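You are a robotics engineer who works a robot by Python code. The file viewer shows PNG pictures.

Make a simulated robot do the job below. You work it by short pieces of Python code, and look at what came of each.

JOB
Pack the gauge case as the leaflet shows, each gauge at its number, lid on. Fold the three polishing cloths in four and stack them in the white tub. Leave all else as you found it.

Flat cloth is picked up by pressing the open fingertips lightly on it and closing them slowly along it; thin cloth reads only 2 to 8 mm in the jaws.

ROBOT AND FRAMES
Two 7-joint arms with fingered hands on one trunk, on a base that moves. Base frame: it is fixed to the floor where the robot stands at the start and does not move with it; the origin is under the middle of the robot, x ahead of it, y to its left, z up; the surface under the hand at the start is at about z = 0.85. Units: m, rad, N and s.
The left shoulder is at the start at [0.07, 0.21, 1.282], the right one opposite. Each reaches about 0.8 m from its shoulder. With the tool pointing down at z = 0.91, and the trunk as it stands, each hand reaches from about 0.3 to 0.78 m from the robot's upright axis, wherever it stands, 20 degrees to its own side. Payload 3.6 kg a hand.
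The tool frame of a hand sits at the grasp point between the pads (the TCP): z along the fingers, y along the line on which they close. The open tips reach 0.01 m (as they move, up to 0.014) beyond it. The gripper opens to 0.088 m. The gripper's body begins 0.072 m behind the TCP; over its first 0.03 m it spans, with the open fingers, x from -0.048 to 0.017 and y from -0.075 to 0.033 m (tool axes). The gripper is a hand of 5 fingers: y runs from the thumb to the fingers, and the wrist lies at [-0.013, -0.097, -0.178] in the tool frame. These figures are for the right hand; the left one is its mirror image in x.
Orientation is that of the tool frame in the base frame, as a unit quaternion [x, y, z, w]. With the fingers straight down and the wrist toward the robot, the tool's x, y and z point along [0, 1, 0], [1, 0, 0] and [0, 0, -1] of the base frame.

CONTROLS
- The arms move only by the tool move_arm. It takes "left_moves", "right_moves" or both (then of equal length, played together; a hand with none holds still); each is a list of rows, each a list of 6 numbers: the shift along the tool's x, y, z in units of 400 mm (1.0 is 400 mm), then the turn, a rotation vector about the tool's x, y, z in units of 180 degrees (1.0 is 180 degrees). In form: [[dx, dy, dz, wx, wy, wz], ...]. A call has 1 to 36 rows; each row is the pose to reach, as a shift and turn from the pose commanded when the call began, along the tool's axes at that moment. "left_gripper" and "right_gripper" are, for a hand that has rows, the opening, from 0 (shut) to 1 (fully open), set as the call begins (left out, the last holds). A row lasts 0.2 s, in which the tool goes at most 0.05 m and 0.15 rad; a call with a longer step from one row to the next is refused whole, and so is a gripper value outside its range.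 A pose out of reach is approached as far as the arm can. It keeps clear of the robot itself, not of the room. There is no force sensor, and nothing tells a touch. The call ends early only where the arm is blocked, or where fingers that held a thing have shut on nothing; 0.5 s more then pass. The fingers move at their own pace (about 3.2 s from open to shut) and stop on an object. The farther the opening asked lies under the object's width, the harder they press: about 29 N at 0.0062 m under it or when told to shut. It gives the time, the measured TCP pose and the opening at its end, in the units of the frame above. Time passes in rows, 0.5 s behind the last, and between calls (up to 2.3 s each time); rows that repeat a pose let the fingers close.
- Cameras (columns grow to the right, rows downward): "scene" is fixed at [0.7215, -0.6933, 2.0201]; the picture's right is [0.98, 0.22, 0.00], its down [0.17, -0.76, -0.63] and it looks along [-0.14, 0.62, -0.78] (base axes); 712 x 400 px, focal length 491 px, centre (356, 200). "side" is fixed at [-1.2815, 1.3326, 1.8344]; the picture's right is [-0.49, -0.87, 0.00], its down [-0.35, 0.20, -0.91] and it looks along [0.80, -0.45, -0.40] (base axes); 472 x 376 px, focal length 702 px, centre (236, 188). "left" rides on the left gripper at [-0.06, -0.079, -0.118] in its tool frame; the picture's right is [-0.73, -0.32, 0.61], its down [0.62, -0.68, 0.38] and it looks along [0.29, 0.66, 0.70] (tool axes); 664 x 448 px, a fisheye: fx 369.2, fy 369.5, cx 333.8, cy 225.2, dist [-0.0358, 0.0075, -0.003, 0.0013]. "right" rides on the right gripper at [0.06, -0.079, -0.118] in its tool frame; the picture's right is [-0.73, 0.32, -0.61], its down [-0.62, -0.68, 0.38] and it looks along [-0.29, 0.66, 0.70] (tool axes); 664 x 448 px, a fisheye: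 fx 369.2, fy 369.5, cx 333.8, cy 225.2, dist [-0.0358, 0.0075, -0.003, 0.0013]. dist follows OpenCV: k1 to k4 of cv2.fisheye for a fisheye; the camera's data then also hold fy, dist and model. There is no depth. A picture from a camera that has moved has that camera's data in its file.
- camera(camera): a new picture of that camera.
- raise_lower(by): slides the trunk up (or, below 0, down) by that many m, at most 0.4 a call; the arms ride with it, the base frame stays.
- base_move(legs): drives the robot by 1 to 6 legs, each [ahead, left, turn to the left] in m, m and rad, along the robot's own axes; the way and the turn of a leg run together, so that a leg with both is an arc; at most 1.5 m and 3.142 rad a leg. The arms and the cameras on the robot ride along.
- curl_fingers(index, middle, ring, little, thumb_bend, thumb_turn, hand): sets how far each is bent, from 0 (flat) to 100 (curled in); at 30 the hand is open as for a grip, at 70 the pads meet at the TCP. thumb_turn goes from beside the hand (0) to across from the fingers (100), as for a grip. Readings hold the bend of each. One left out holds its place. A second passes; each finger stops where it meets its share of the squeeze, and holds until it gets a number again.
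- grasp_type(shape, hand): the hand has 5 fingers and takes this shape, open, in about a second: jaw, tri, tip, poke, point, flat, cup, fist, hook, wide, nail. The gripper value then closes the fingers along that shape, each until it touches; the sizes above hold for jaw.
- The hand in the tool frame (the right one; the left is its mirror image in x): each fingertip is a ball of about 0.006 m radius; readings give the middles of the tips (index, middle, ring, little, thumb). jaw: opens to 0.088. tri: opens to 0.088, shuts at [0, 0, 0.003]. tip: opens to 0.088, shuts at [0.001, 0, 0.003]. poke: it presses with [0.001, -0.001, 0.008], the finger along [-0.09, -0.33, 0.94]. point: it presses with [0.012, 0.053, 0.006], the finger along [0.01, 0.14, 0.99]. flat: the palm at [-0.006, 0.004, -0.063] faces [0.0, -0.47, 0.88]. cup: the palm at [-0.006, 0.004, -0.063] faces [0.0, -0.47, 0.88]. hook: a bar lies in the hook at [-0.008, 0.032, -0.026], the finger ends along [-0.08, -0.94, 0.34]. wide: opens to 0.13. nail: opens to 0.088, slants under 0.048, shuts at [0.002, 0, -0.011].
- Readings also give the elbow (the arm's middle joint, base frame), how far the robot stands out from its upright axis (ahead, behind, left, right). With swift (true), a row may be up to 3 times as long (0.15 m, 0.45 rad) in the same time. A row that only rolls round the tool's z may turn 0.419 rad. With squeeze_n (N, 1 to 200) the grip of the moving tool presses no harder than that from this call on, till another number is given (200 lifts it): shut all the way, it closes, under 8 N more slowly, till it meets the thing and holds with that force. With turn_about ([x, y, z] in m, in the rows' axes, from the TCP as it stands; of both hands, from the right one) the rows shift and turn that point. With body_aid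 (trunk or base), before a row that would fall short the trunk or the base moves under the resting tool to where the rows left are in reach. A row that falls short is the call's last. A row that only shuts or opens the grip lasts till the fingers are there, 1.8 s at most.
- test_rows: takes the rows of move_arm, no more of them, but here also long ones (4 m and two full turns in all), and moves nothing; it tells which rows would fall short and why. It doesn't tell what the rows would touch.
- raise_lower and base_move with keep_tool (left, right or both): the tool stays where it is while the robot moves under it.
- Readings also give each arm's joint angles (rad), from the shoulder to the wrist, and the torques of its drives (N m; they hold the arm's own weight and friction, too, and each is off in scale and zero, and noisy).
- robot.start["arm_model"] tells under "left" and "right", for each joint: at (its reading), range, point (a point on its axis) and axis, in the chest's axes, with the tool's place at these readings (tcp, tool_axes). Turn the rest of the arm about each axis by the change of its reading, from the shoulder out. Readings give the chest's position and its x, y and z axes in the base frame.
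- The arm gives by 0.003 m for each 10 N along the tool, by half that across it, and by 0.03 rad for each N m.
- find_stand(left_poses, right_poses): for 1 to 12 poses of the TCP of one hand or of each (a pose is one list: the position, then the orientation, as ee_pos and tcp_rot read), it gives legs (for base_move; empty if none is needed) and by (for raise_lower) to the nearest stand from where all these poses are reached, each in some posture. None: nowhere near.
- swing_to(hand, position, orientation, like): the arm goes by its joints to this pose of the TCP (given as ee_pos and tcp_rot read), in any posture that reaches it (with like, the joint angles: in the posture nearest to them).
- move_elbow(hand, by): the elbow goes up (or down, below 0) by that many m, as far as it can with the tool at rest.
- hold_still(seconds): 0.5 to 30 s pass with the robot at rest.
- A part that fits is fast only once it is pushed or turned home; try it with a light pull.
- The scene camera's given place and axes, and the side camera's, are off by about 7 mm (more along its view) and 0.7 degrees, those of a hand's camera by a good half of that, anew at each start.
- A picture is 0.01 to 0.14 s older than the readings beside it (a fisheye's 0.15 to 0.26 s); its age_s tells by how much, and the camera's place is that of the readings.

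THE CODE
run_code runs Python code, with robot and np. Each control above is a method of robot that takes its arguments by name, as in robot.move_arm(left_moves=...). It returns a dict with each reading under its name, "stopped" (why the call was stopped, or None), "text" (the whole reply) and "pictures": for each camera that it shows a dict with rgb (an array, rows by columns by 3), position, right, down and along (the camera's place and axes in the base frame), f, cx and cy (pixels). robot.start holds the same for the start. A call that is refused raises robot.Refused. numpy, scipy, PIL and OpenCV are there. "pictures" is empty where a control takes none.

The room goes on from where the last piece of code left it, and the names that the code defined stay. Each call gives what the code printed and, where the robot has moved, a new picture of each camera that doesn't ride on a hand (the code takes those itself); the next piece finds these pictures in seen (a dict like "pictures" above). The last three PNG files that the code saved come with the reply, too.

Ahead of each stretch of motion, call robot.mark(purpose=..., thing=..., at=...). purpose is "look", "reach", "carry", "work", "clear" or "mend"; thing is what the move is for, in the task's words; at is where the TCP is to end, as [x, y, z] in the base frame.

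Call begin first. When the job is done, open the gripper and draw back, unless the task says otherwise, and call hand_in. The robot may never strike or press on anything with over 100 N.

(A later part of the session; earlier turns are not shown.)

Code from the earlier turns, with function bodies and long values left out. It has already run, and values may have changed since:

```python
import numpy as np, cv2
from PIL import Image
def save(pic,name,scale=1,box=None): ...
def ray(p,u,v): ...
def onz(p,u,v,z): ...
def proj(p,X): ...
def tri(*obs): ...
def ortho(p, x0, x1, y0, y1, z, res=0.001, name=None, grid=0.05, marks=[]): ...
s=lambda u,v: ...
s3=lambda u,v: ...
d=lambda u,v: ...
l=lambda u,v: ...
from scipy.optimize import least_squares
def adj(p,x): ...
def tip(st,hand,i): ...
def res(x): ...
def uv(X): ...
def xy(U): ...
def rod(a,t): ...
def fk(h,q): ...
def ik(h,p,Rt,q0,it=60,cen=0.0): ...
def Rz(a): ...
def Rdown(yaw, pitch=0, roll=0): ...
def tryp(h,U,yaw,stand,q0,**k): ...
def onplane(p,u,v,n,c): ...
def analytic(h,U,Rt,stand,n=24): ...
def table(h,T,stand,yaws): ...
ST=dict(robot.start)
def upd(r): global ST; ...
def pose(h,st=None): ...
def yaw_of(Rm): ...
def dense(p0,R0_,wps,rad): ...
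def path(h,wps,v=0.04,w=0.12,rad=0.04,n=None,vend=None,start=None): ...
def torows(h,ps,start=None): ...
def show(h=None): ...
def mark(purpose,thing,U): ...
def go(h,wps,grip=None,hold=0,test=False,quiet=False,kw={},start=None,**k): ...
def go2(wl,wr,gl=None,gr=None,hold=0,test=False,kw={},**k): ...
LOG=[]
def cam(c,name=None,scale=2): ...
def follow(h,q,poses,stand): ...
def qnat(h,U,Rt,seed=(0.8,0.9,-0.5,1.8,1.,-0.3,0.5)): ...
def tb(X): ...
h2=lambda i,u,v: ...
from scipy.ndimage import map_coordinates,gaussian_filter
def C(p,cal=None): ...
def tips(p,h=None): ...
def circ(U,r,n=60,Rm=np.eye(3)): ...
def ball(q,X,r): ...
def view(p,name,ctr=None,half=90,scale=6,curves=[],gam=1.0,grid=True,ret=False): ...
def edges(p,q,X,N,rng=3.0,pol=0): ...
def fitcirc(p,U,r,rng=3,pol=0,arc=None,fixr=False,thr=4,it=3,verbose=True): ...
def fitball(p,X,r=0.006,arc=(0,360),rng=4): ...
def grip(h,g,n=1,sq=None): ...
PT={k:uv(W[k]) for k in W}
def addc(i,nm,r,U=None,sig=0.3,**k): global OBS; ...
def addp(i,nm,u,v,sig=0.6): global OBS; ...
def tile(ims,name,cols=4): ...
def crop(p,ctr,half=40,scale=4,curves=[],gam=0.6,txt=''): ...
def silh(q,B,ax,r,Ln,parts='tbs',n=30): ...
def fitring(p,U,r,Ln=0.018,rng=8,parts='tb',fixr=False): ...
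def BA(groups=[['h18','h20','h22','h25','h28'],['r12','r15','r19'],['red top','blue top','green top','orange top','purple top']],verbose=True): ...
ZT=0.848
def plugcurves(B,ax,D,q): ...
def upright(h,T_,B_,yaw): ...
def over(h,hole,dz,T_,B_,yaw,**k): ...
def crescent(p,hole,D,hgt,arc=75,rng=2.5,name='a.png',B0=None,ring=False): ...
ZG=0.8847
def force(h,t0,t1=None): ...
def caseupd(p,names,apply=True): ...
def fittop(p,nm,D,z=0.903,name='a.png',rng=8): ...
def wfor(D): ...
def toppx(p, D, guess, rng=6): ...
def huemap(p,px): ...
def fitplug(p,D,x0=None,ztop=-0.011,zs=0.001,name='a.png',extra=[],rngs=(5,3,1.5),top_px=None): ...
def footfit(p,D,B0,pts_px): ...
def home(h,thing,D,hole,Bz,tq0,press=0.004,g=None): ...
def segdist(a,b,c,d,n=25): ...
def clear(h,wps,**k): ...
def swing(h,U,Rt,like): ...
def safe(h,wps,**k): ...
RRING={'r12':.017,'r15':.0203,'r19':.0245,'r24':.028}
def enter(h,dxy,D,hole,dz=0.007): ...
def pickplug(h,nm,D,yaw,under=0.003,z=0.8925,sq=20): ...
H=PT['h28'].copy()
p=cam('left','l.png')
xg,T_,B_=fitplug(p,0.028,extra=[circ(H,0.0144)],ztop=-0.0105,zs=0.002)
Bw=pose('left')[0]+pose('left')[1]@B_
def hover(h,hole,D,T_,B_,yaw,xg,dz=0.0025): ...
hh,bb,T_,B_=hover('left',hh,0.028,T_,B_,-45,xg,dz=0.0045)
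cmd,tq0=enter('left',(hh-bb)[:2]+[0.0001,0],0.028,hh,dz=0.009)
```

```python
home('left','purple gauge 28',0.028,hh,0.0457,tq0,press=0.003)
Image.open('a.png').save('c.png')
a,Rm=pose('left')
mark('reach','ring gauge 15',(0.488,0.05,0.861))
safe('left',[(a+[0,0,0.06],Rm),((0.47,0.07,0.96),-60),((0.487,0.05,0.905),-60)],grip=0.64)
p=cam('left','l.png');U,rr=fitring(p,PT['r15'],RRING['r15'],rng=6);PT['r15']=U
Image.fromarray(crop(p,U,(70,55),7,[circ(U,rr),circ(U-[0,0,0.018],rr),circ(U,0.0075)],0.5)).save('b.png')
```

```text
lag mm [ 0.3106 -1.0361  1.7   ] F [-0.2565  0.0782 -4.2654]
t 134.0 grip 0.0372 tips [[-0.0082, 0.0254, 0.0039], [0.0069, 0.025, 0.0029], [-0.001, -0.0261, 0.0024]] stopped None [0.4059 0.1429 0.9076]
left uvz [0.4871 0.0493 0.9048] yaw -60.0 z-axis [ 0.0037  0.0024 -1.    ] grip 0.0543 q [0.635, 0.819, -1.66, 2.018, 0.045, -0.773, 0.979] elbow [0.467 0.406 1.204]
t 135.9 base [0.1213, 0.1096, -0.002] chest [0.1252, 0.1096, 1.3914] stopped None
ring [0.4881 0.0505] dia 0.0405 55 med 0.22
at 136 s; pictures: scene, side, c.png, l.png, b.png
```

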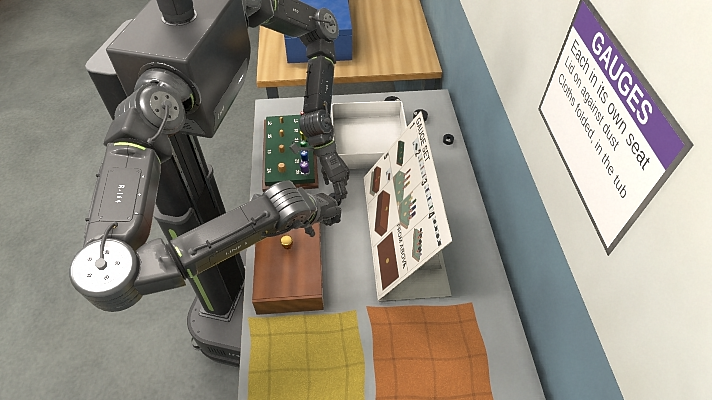

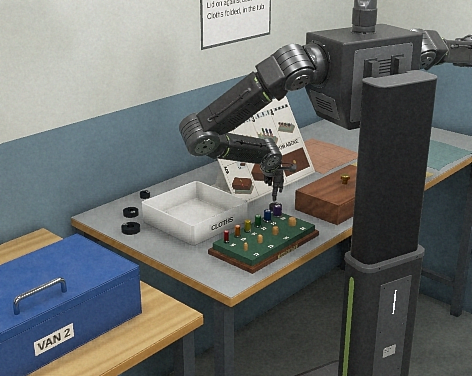

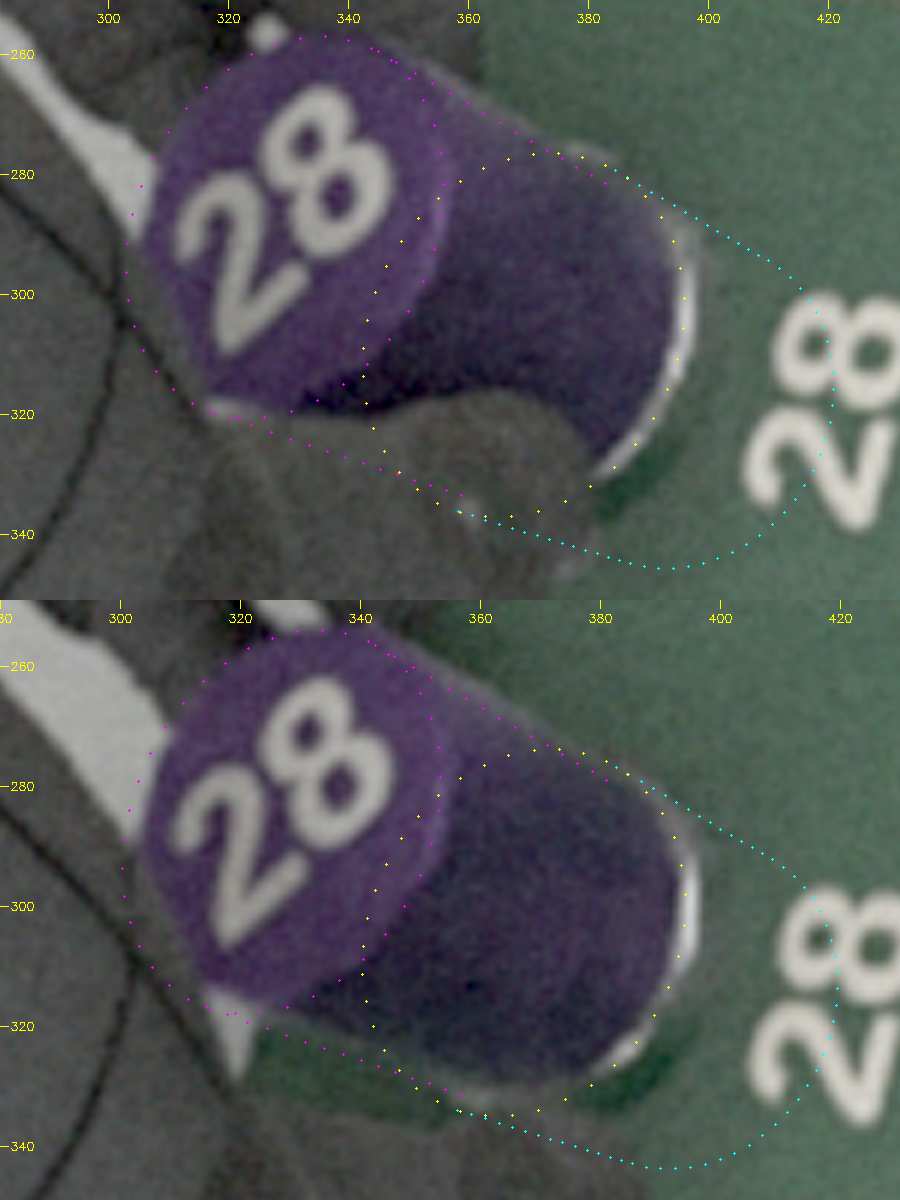

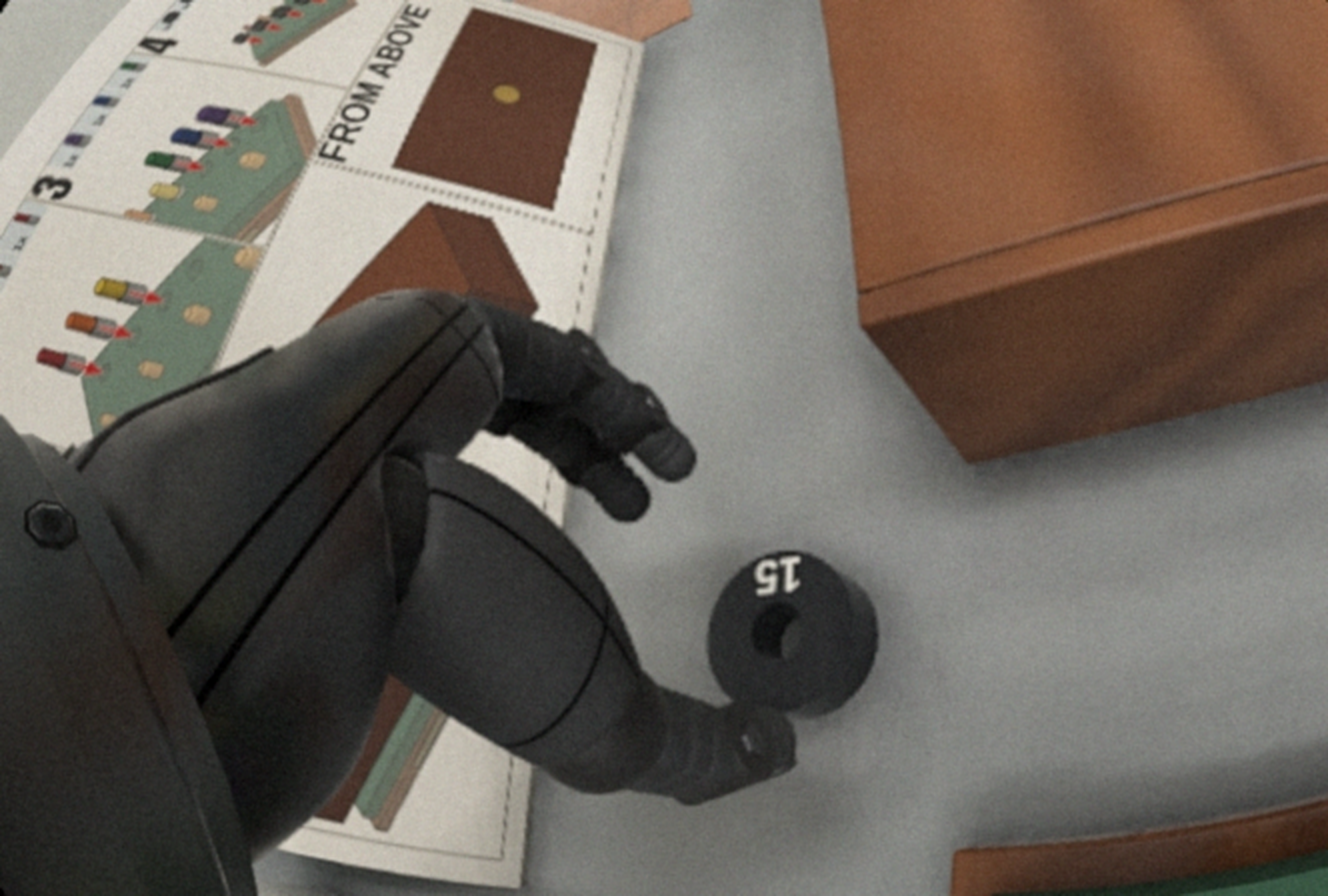

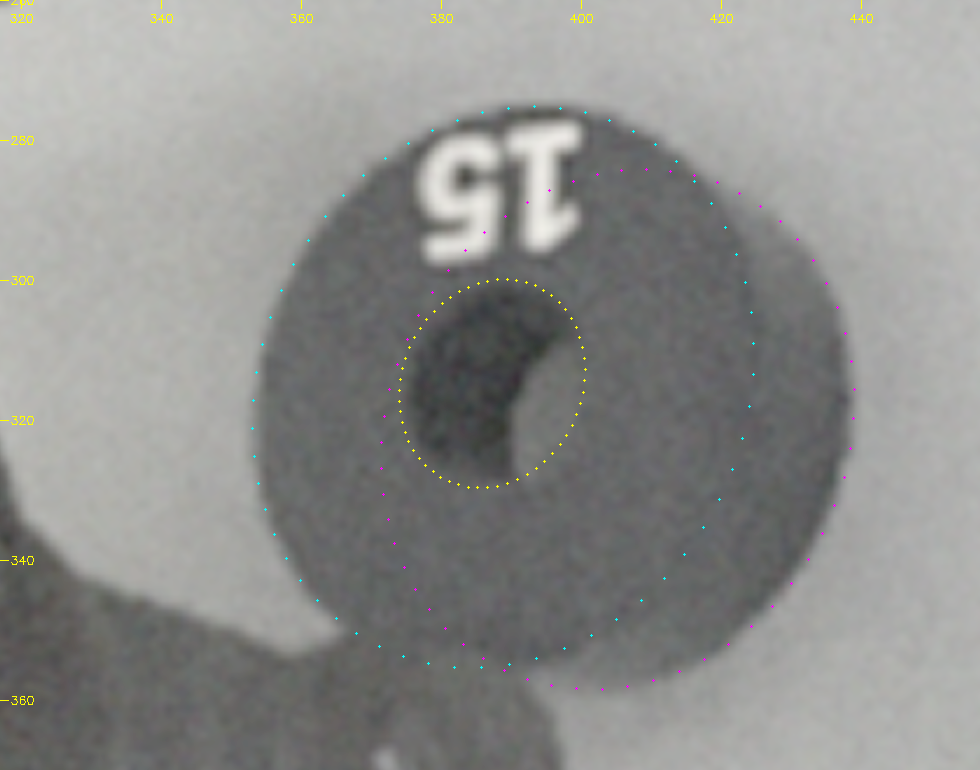

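```python
PD={'p12':12,'p15':15,'p19':19,'p24':24}
def pegsil(q,c,r,hgt,ch,n=30):
    Z=np.array([0,0,1.]);B=np.r_[c,ZG]
    out=silh(q,B,Z,r,hgt-ch[1],'bs',n)
    t=np.linspace(0,2*np.pi,n);N=np.stack([np.cos(t),np.sin(t),0*t],1)
    return out,(B+Z*hgt+(r-ch[0])*N,N)
def fitpeg(p,nm,x0=None,free=False,rngs=(8,4,2,1.3),par=None):
    q=C(p);par=par or PEG.get(nm,(PD[nm]/2000-0.0004,0.024,0.0018))
    x=np.r_[PT[nm][:2] if x0 is None else x0,par]
    a=p['rgb'].astype(float);ph=dict(p,sm=np.repeat(gaussian_filter(np.log(a[...,0]+8)-np.log(a[...,1]+8),0.6)[...,None]*60,3,2))
    for k,rg in enumerate(rngs):
        f=lambda x:pegsil(q,x[:2],x[2],x[3],(x[4],0.004))
        s1,tp_=f(x);E=[edges(ph,q,X,N,rg,-1) for X,N in s1]+[edges(p,q,*tp_,rg,-1)]
        fr=free and k>1
        def rs(y):
            y=y if fr else np.r_[y,x[2:]];s1,tp_=f(y)
            return np.concatenate([(((proj(q,X)-e)*n).sum(1))[g>4] for (X,N),(e,n,g) in zip(s1+[tp_],E)])
        so=least_squares(rs,x if fr else x[:2],loss='cauchy',f_scale=0.5,x_scale=1e-3);x=so.x if fr else np.r_[so.x,x[2:]]
    print(p['id'],nm,x,len(so.fun),'med %.2f'%np.median(abs(so.fun)))
    s1,tp_=f(x)
    return x,crop(p,np.r_[x[:2],ZG+0.012],36,5,[np.concatenate([X for X,N in s1]),tp_[0]],0.7,'%d %s'%(p['id'],nm))
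PEG={}
for k in PD: print(k,PT[k])
ip=[x['id'] for x in LOG if x['cam']=='left' and abs(pose('left',x['st'])[0][1]-0.1408)<0.001 and abs(pose('left',x['st'])[0][2]-0.9414)<0.001][0]
ir=[x['id'] for x in LOG if x['cam']=='right' and abs(pose('right',x['st'])[0][1]-0.2345)<0.001][0]
ims=[]
for i,nm in[(11,'p12'),(11,'p15'),(11,'p19'),(ip,'p24'),(ir,'p12'),(ir,'p15'),(ir,'p19'),(12,'p24')]:
    x,im=fitpeg(LOG[i],nm,free=True);ims.append(im)
tile(ims,'a.png',4)
```

```text
p12 [0.3291 0.3693 0.9087]
p15 [0.3307 0.3084 0.9081]
p19 [0.3321 0.238  0.9077]
p24 [0.3335 0.1577 0.907 ]
11 p12 [0.3294 0.3663 0.0061 0.0197 0.003 ] 90 med 0.10
11 p15 [0.3303 0.3041 0.0075 0.0209 0.0028] 88 med 0.20
11 p19 [0.3316 0.2342 0.0094 0.021  0.0028] 82 med 0.18
68 p24 [0.3347 0.1561 0.0122 0.0237 0.0025] 82 med 0.21
47 p12 [0.33   0.368  0.0057 0.021  0.0028] 74 med 0.11
47 p15 [0.3313 0.3055 0.0073 0.0212 0.0027] 87 med 0.11
47 p19 [0.3332 0.2345 0.0096 0.0235 0.0023] 79 med 0.20
12 p24 [0.334  0.1545 0.0121 0.0201 0.0029] 89 med 0.08
at 136 s; pictures: a.png
```

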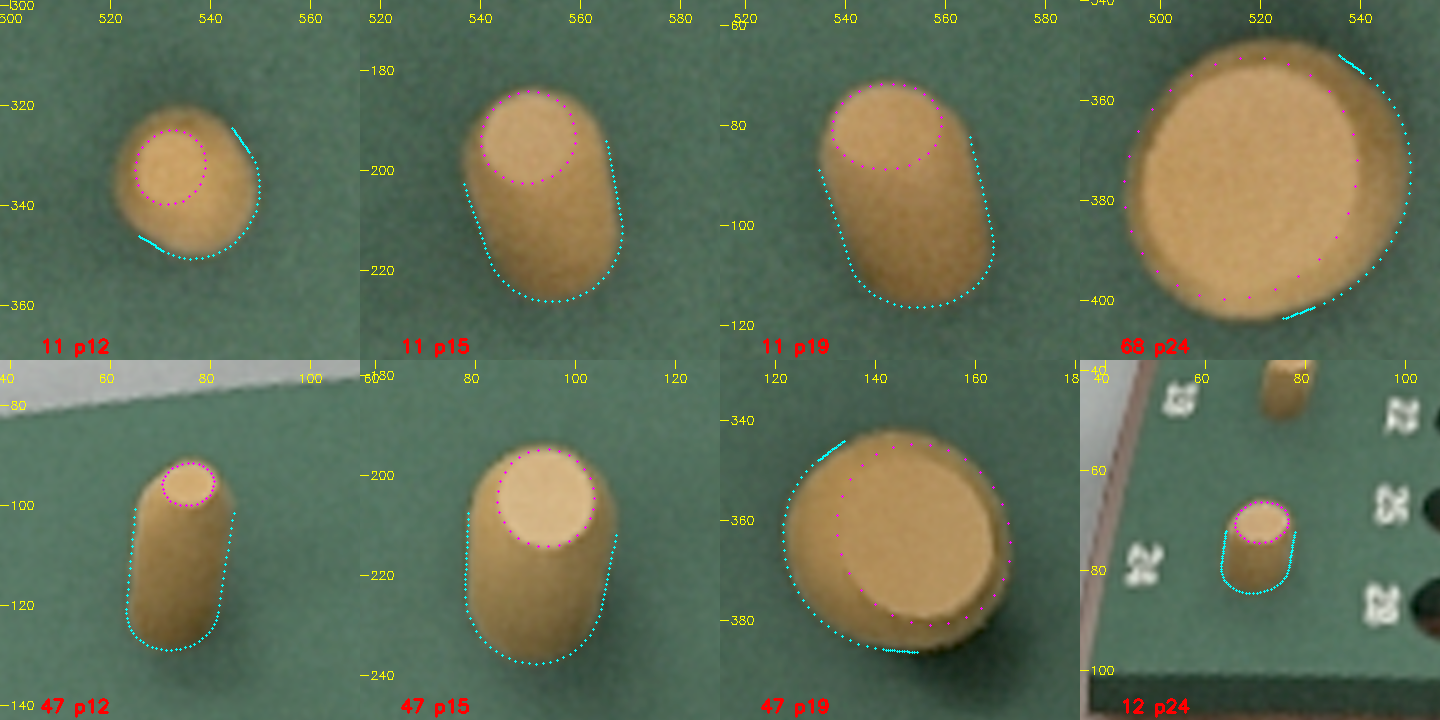

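```python
for k in PD: PEG[k]=(PD[k]/2000-0.0001,0.021,0.0028)
PT['p12'][:2]=[0.330,0.368];PT['p15'][:2]=[0.331,0.306];PT['p19'][:2]=[0.333,0.236];PT['p24'][:2]=[0.3347,0.156]
def wring(r):
    R=r+0.006;yf=np.sqrt(R*R-0.0073**2);return R+yf-0.012,(R-yf)/2
def pickring(nm,yaw,under=0.0055,z=0.8605,h='left'):
    r=RRING[nm];w,c=wring(r);Rm=Rdown(yaw);U=np.r_[PT[nm][:2],z]-Rm@[0,c,0]
    go(h,[(U+[0,0,0.022],Rm),(U,Rm)],v=0.02)
    p0=cam(h)
    grip(h,(w-under)/0.088,sq=26)
    p=cam(h);X=np.r_[PT[nm][:2],ZT+0.018]
    cv=[circ(X,r),circ(X-[0,0,0.018],r),circ(X,int(nm[1:])/2000)]
    tile([crop(p0,X,(85,65),5,cv,0.5),crop(p,X,(85,65),5,cv,0.5)],'a.png',1)
    return pose(h)[0][2]
zg=pickring('r15',-60)
```

```text
left uvz [0.4872 0.0514 0.8605] yaw -60.0 z-axis [-0.0044  0.0035 -1.    ] grip 0.0543 q [0.585, 0.761, -1.672, 1.852, -0.026, -0.668, 1.025] elbow [0.459 0.394 1.188]
t 137.2 base [0.1213, 0.1096, -0.002] chest [0.1249, 0.1096, 1.3914] stopped None
t 138.8 grip 0.0345 tips [[-0.0068, 0.023, 0.0029], [0.0064, 0.023, 0.0031], [0.0001, -0.0249, 0.0026]] stopped None [0.4872 0.0512 0.8605]
at 139 s; pictures: scene, side, a.png
```

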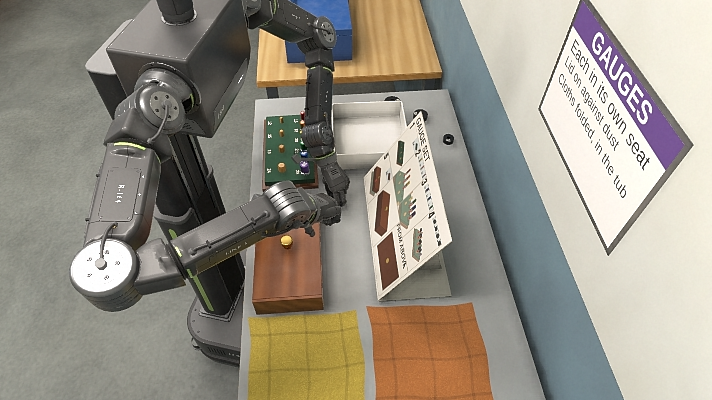

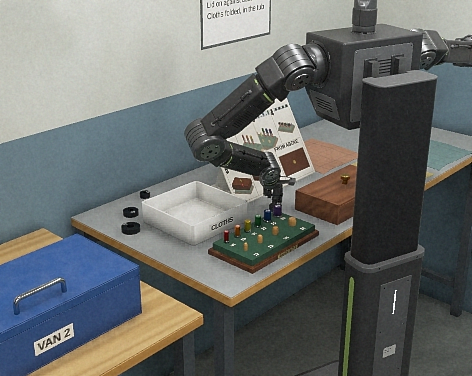

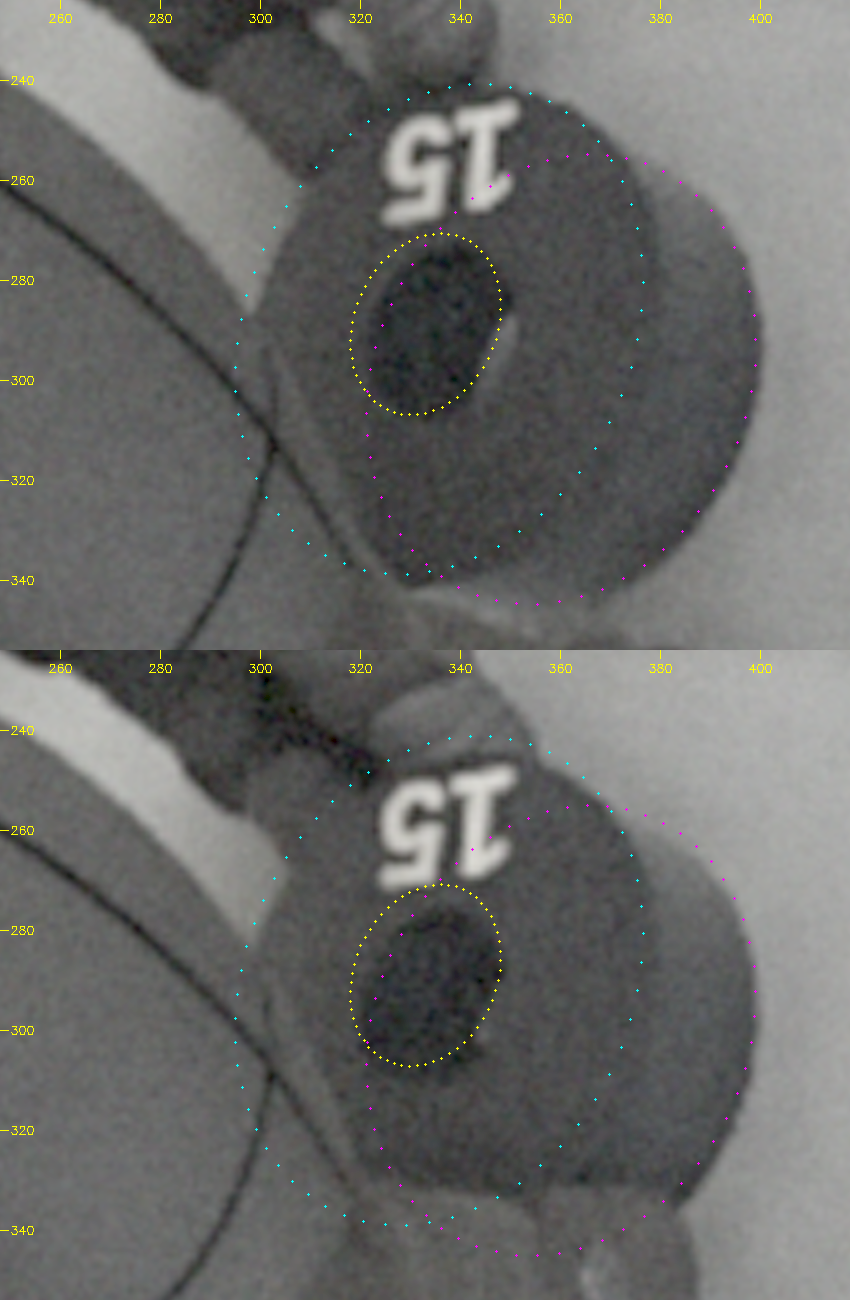

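```python
def ringinhand(p,nm,zb,name='b.png',x0=None):
    h=p['cam'];q=C(p);tcp,Rm=pose(h,p['st']);r=RRING[nm];ri=int(nm[1:])/2000-0.0002
    def geo(x):
        ax=np.array([x[3],x[4],-1.]);ax/=np.linalg.norm(ax);return x[:3],ax
    def f(x):
        B,ax=geo(x);Bw,aw=tcp+Rm@B,Rm@ax
        o=silh(q,Bw,aw,r,0.018,'tb',40)
        e1=np.cross(aw,[1,0,0.]);e1/=np.linalg.norm(e1);t=np.linspace(0,2*np.pi,40);N=np.outer(np.cos(t),e1)+np.outer(np.sin(t),np.cross(aw,e1))
        return o+[(Bw+aw*0.018+ri*N,N)]
    x=np.array([0,0,zb,0,0.]) if x0 is None else np.array(x0)
    pl=dict(p,sm=gaussian_filter(np.log(p['rgb']+15.)*60,(0.9,0.9,0)))
    for rg in(6,3,2):
        E=[edges(pl,q,X,N,rg,pol) for (X,N),pol in zip(f(x),(1,0,1))]
        def rs(x): return np.concatenate([(((proj(q,X)-e)*n).sum(1)*np.minimum(g/10,1))[g>3]/0.7 for (X,N),(e,n,g) in zip(f(x),E)]+[[(x[2]-zb)/0.0004,x[3]/0.03,x[4]/0.03]])
        so=least_squares(rs,x,loss='cauchy',x_scale=[1e-3]*3+[0.03]*2);x=so.x
    B,ax=geo(x);print('ring in hand',B,'tilt',np.degrees(x[3:]),len(so.fun))
    Image.fromarray(crop(p,tcp+Rm@B,(100,80),5,[X for X,N in f(x)],0.5)).save(name)
    return B+ax*0.018,B
def overpeg(nm,yaw,via):
    pg='p'+nm[1:];U=np.r_[PT[pg][:2],0.965]
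    mark('carry','ring gauge '+nm[1:],np.r_[U[:2],0.897])
    safe('left',via+[(U,yaw)])
    p=cam('left','l.png');ims=[];out={}
    for k in PD:
        c=proj(C(p),np.r_[PT[k][:2],0.9])
        if 20<c[0]<640 and 20<c[1]<430 and k not in DONE:
            x,im=fitpeg(p,k,rngs=(6,3,1.5));ims.append(im);out[k]=x[:2];print('   shift',(x[:2]-PT[k][:2])*1000)
    tile(ims,'a.png',4)
    return p,out
DONE=[]
a,Rm=pose('left')
p,out=overpeg('r15',-50,[(a+[0,0,0.10],-60),((0.40,0.22,0.98),-55)])
T_,B_=ringinhand(p,'r15',zg-ZT)
```

```text
left uvz [0.3315 0.3069 0.9626] yaw -50.1 z-axis [ 0.0016 -0.0078 -1.    ] grip 0.0339 q [0.113, 1.602, -1.843, 2.335, -1.232, -0.726, 1.929] elbow [0.363 0.546 1.373]
t 142.6 base [0.1213, 0.1096, -0.002] chest [0.1239, 0.1107, 1.3922] stopped None
76 p15 [0.3316 0.3059 0.0074 0.021  0.0028] 82 med 0.26
   shift [ 0.5997 -0.1096]
76 p19 [0.3331 0.2355 0.0094 0.021  0.0028] 88 med 0.25
   shift [ 0.0677 -0.5268]
76 p24 [0.3348 0.1555 0.0119 0.021  0.0028] 90 med 0.28
   shift [ 0.1068 -0.5278]
ring in hand [0.0016 0.     0.0147] tilt [-0.0109 -1.5105] 90
at 143 s; pictures: scene, side, l.png, a.png, b.png
```

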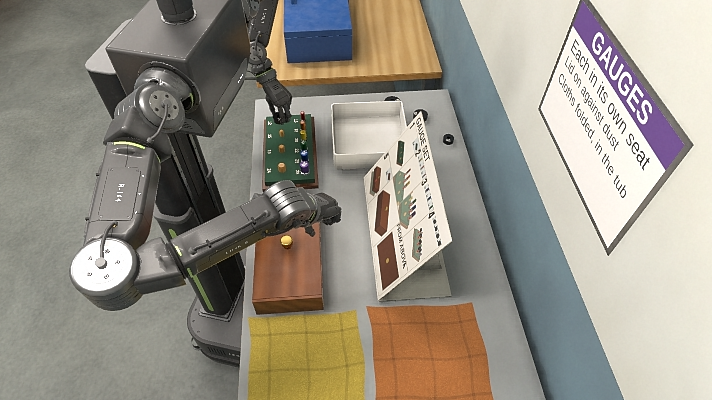

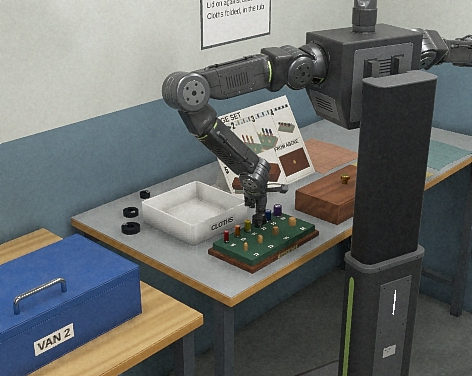

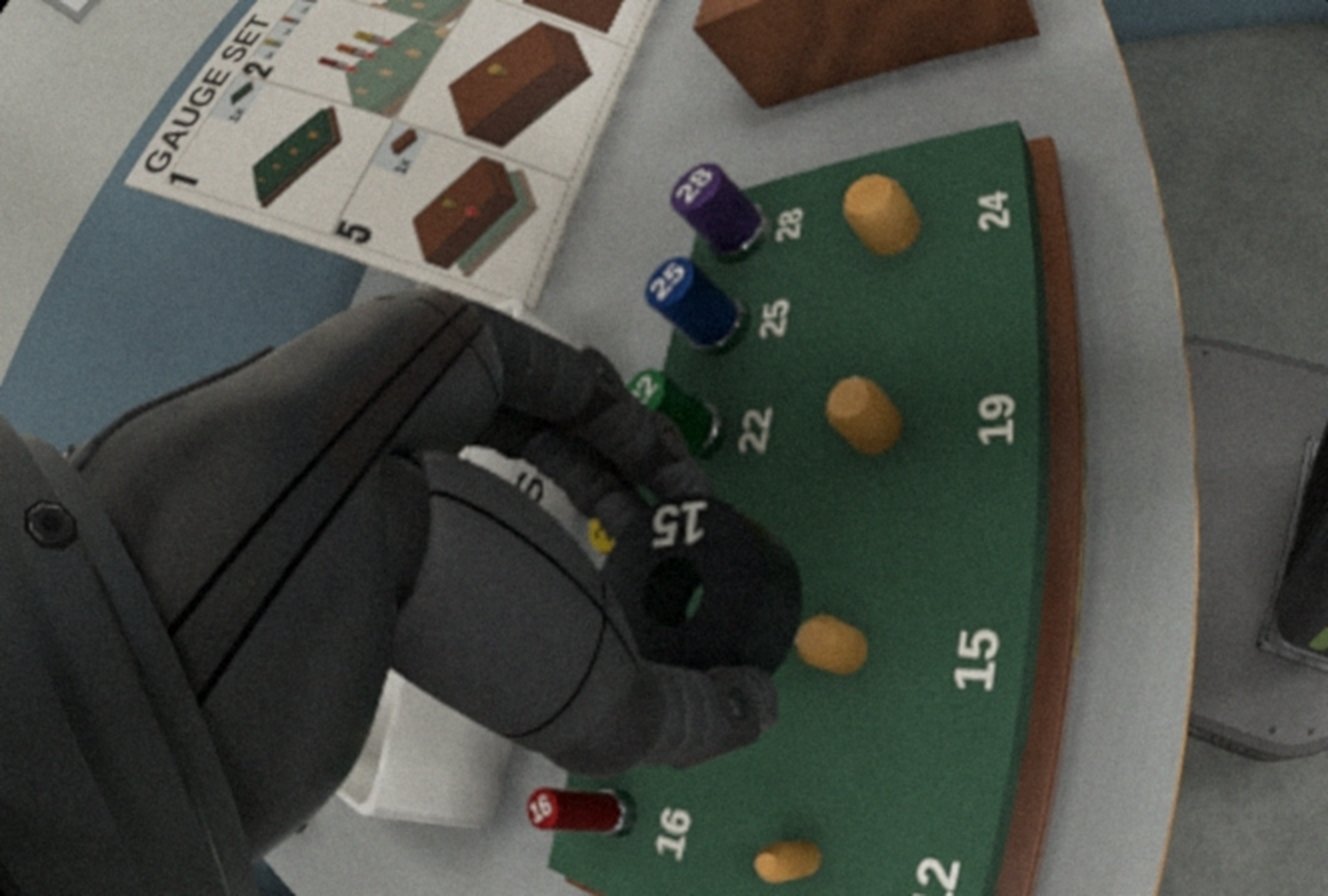

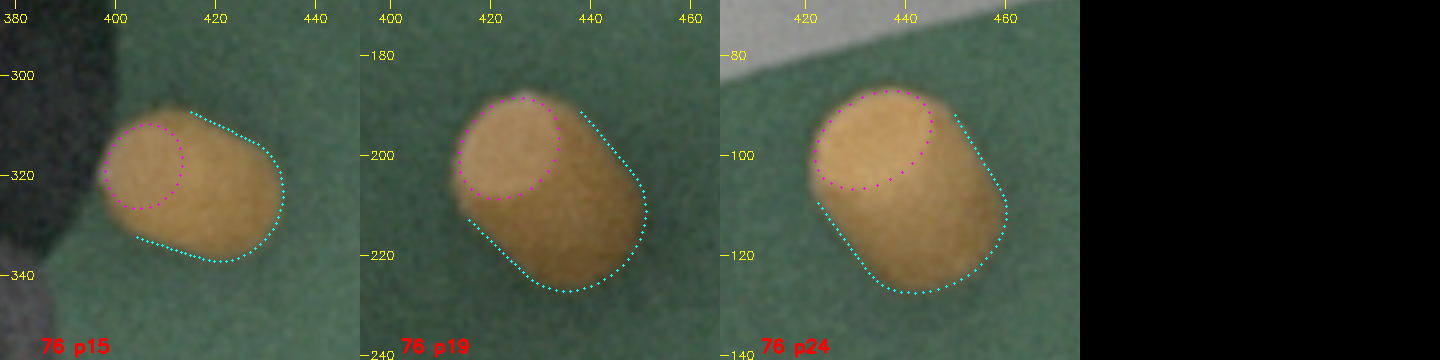

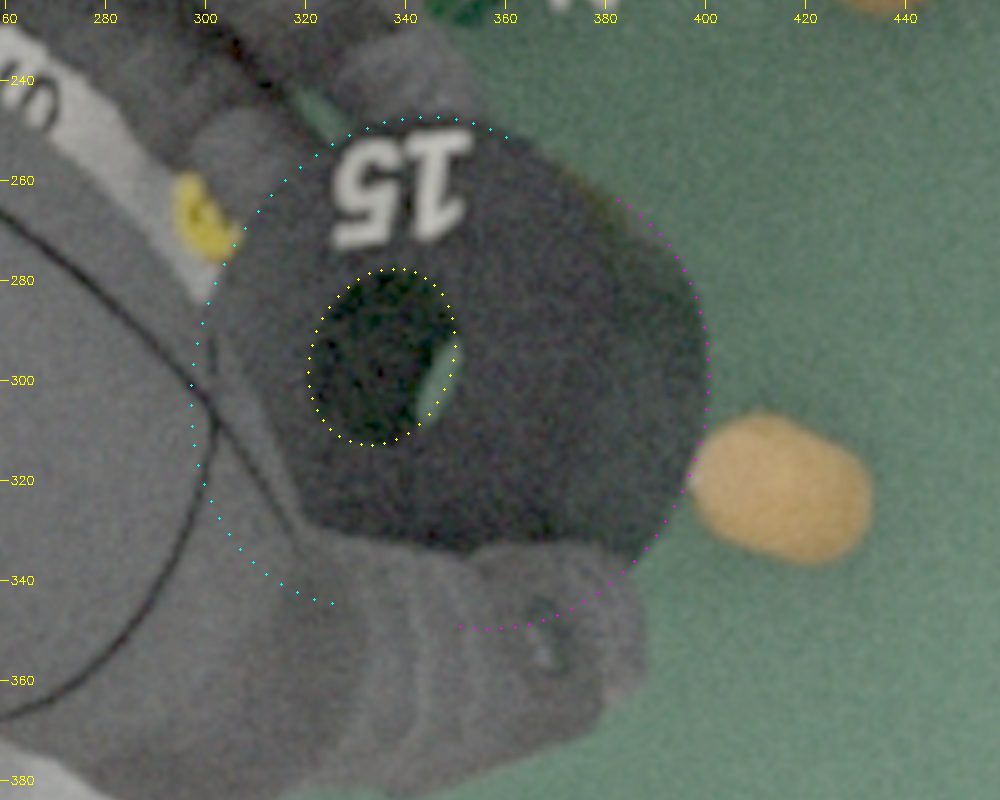

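```python
print(ST['left_fingertips'])
def thread(nm,c,T_,B_,yaw):
    H=np.r_[c,ZG];p0=LOG[-1]
    go('left',[over('left',H,0.028,T_,B_,yaw)],v=0.02,quiet=True)
    tq=ST['left_joint torques']
    U,Rm=over('left',H,0.012,T_,B_,yaw)
    go('left',[over('left',H,0.024,T_,B_,yaw),(U,Rm)],v=0.005,quiet=True,rad=0.002)
    print('lag mm',(pose('left')[0]-U)*1000,'F',force('left',tq))
    p=cam('left');X=H+[0,0,0.03]
    tile([crop(p0,(350,300),(85,65),5,[],0.5),crop(p,(350,300),(85,65),5,[circ(X,RRING[nm]),circ(H+[0,0,0.021],int(nm[1:])/2000-0.0029)],0.5)],'a.png',1)
    return tq
B_=np.array([0.0008,-0.0007,0.013]);T_=B_+[0,-0.0002,-0.018]
tq0=thread('r15',out['p15'],T_,B_,-50)
```

```text
[[-0.0065, 0.0211, 0.0025], [0.0083, 0.0226, 0.0037], [0.0213, -0.0035, -0.0537], [0.0311, -0.006, -0.058], [0.0, -0.0251, 0.0032]]
lag mm [-0.1263  0.0972  0.2086] F [0.3154 0.4458 0.2136]
at 145 s; pictures: scene, side, a.png
```

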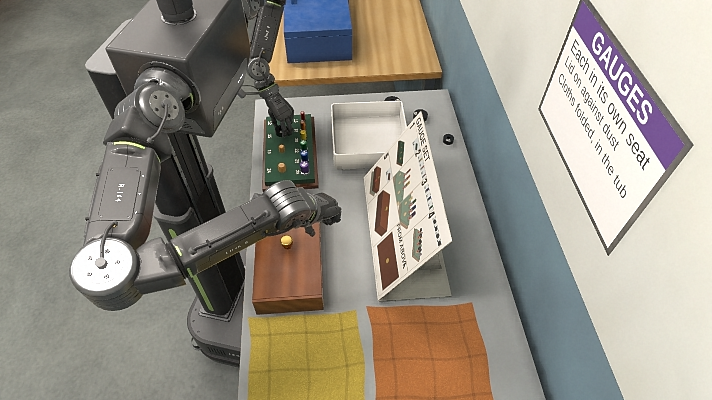

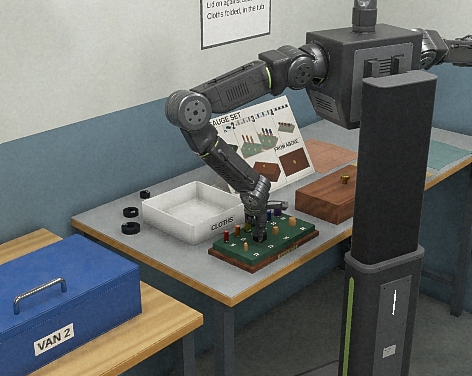

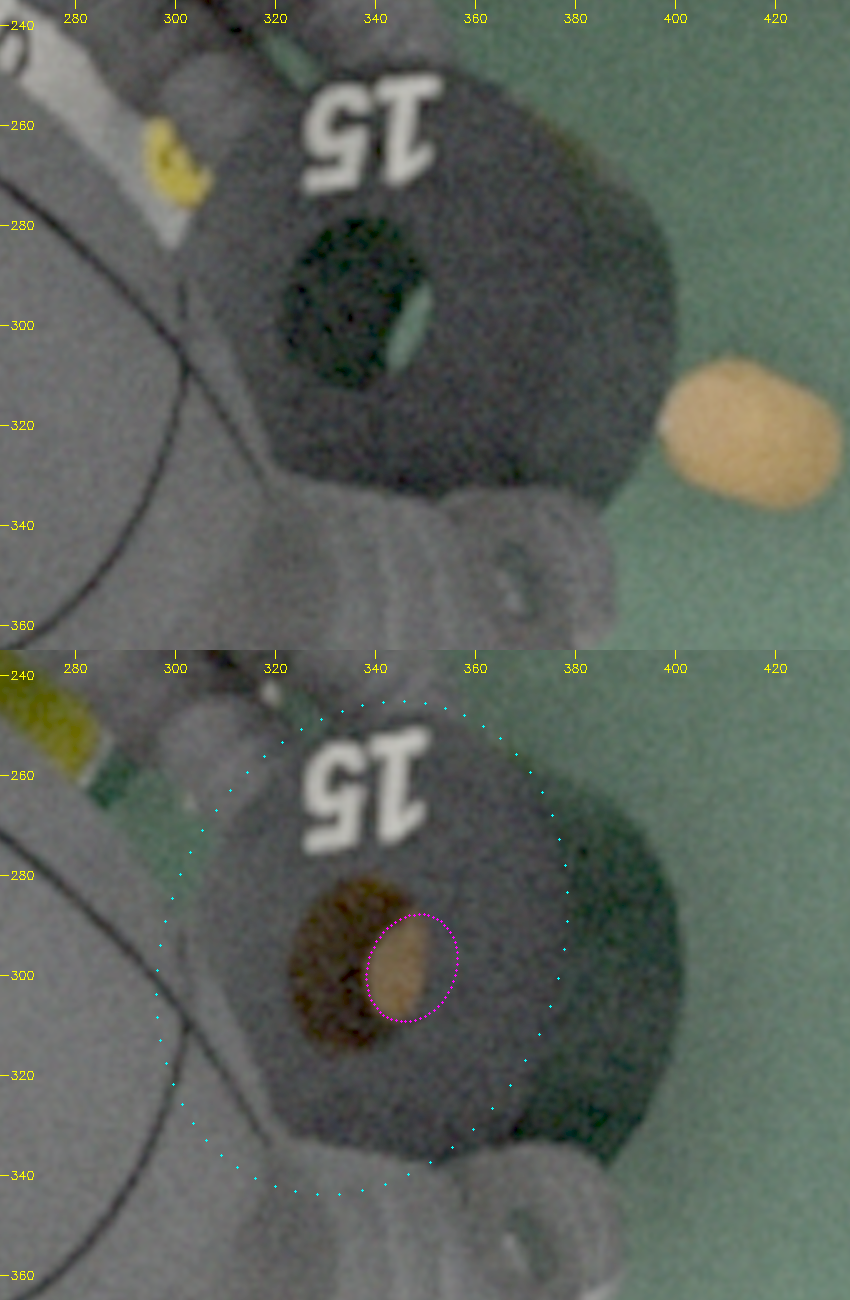

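```python
def seat(nm,B_,tq0,c):
    a,Rm=pose('left');U=a.copy();U[2]=ZG-(Rm@B_)[2]-0.0025
    go('left',[(U,Rm)],v=0.006,quiet=True);print('lag mm',(pose('left')[0]-U)*1000,'F',force('left',tq0))
    mark('clear','ring gauge '+nm[1:],U+[0,0,0.07])
    grip('left',(wring(RRING[nm])[0]+0.011)/0.088)
    p=cam('left');H=np.r_[c,ZG]
    Image.fromarray(crop(p,H+[0,0,0.01],(85,65),6,[circ(H+[0,0,0.018],RRING[nm]),circ(H,RRING[nm]),circ(H+[0,0,0.021],int(nm[1:])/2000-0.0029)],0.5)).save('c.png')
    DONE.append('p'+nm[1:])
seat('r15',B_,tq0,out['p15'])
PT['r24']=np.array([0.7185,0.4655,0.866])
a,Rm=pose('left');mark('reach','ring gauge 24',(0.7185,0.4655,0.861))
wp=[(a+[0,0,0.075],Rm),((0.66,0.47,0.97),-20),((0.717,0.467,0.915),-12)]
go('left',wp+[((0.7185,0.4655,0.86),-12)],test=True)
```

```text
lag mm [-0.3667 -0.5153  1.8086] F [ 0.4916  2.0199 -3.6536]
t 148.6 grip 0.054 tips [[-0.0071, 0.0331, 0.0029], [0.0069, 0.0335, 0.0032], [0.001, -0.0318, 0.0035]] stopped None [0.3309 0.3045 0.8961]
16 every row is in reach
left fingertips at the last pose, as now bent (base frame): [[0.583, 0.654, 0.857], [0.583, 0.668, 0.857], [0.544, 0.678, 0.908], [0.54, 0.688, 0.913], [0.518, 0.655, 0.857]]
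at 149 s; pictures: scene, side, c.png
```

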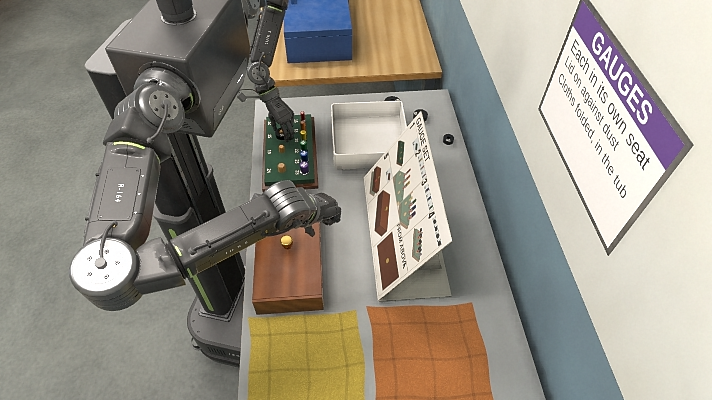

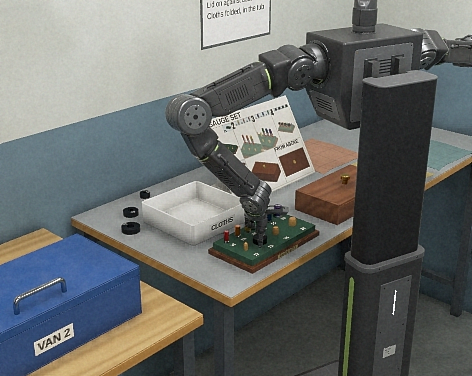

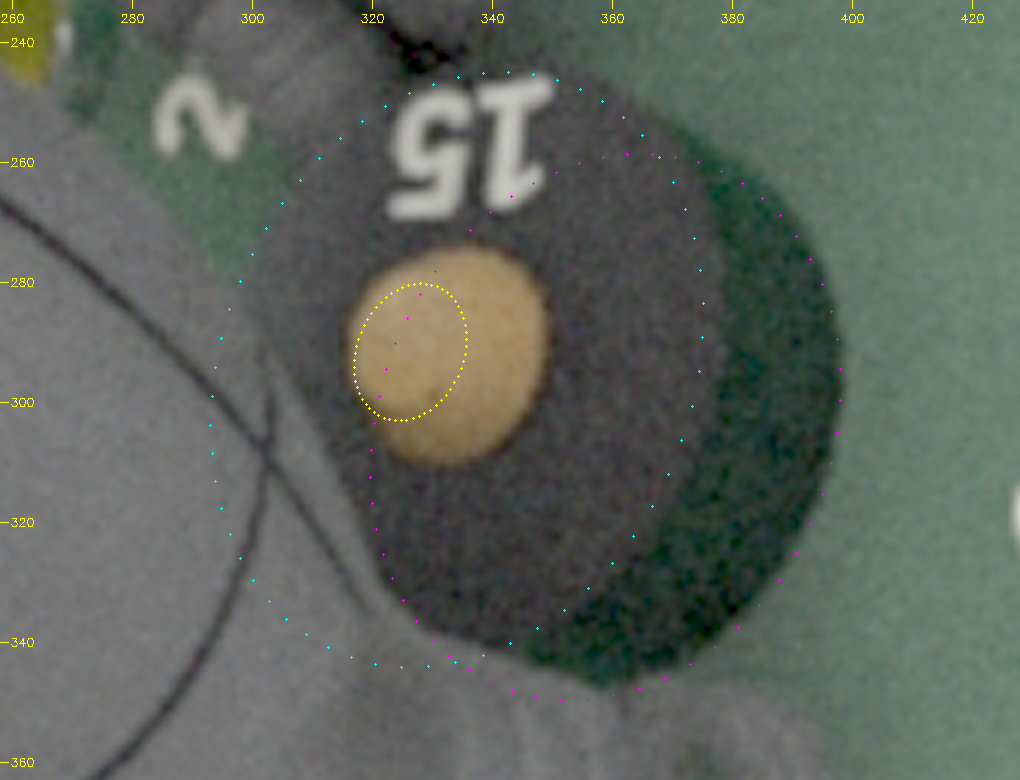

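```python
wp=[(a+[0,0,0.095],Rm),((0.68,0.475,0.995),-15),((0.717,0.468,0.935),-12)]
safe('left',wp,grip=0.82)
p=cam('left','l.png');U,rr=fitring(p,PT['r24'],RRING['r24'],rng=8);U,rr=fitring(p,U,rr,rng=4);PT['r24']=U
Image.fromarray(crop(p,U,(70,55),7,[circ(U,rr),circ(U-[0,0,0.018],rr),circ(U,0.012)],0.5)).save('b.png')
```

```text
left hand would fall short: row 13, 14, 15 (row 13: joint 1 at its end (1 is at the shoulder); short by 0.003 m and 0.0 rad; another posture of the arm reaches the last pose; with body_aid the robot looks for a place from which the rows are in reach)
left fingertips at the last pose, as now bent (base frame): [[0.581, 0.655, 0.932], [0.581, 0.67, 0.932], [0.542, 0.68, 0.983], [0.538, 0.689, 0.988], [0.516, 0.656, 0.932]]
Traceback (most recent call last):
  File "code81", line 3, in <module>
    safe('left',wp,grip=0.82)
    ~~~~^^^^^^^^^^^^^^^^^^^^^
  File "code47", line 8, in safe
    if not t.startswith('every row'): print(t);raise RuntimeError('out of reach')
                                               ^^^^^^^^^^^^^^^^^^^^^^^^^^^^^^^^^^
RuntimeError: out of reach
at 149 s; pictures: scene, side
```

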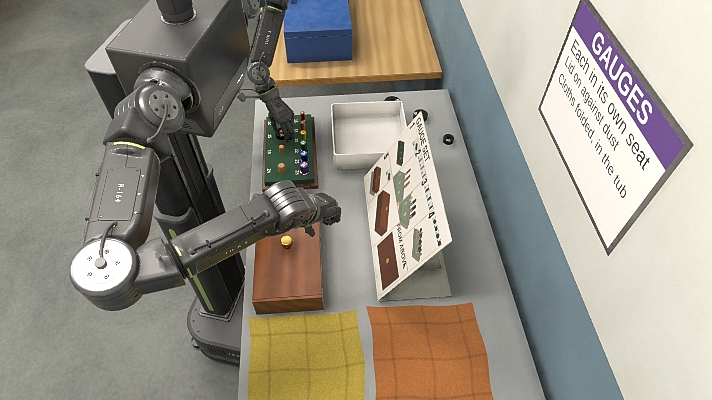

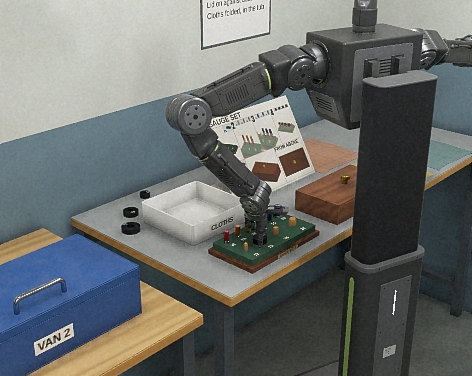

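```python
wp=[(a+[0,0,0.075],Rm),((0.66,0.47,0.97),-20),((0.717,0.467,0.92),-12)]
safe('left',wp,grip=0.82)
p=cam('left','l.png');U,rr=fitring(p,PT['r24'],RRING['r24'],rng=8);U,rr=fitring(p,U,rr,rng=4);PT['r24']=U
Image.fromarray(crop(p,U,(70,55),7,[circ(U,rr),circ(U-[0,0,0.018],rr),circ(U,0.012)],0.5)).save('b.png')
go('left',[((0.7185,0.4655,0.86),-12)],test=True)
```

```text
left uvz [0.7165 0.4697 0.92  ] yaw -11.5 z-axis [-0.0038  0.0024 -1.    ] grip 0.0738 q [0.948, 1.326, -1.871, 1.265, -0.986, 0.023, 2.704] elbow [0.437 0.505 1.326]
t 152.0 base [0.1214, 0.1096, -0.002] chest [0.1248, 0.1112, 1.3914] stopped None
ring [0.7174 0.4668] dia 0.0586 16 med 0.38
ring [0.7174 0.4668] dia 0.0586 17 med 0.40
3 every row is in reach
left fingertips at the last pose, as now bent (base frame): [[0.594, 0.652, 0.856], [0.592, 0.666, 0.857], [0.543, 0.675, 0.907], [0.541, 0.685, 0.912], [0.508, 0.652, 0.857]]
at 152 s; pictures: scene, side, l.png, b.png
```

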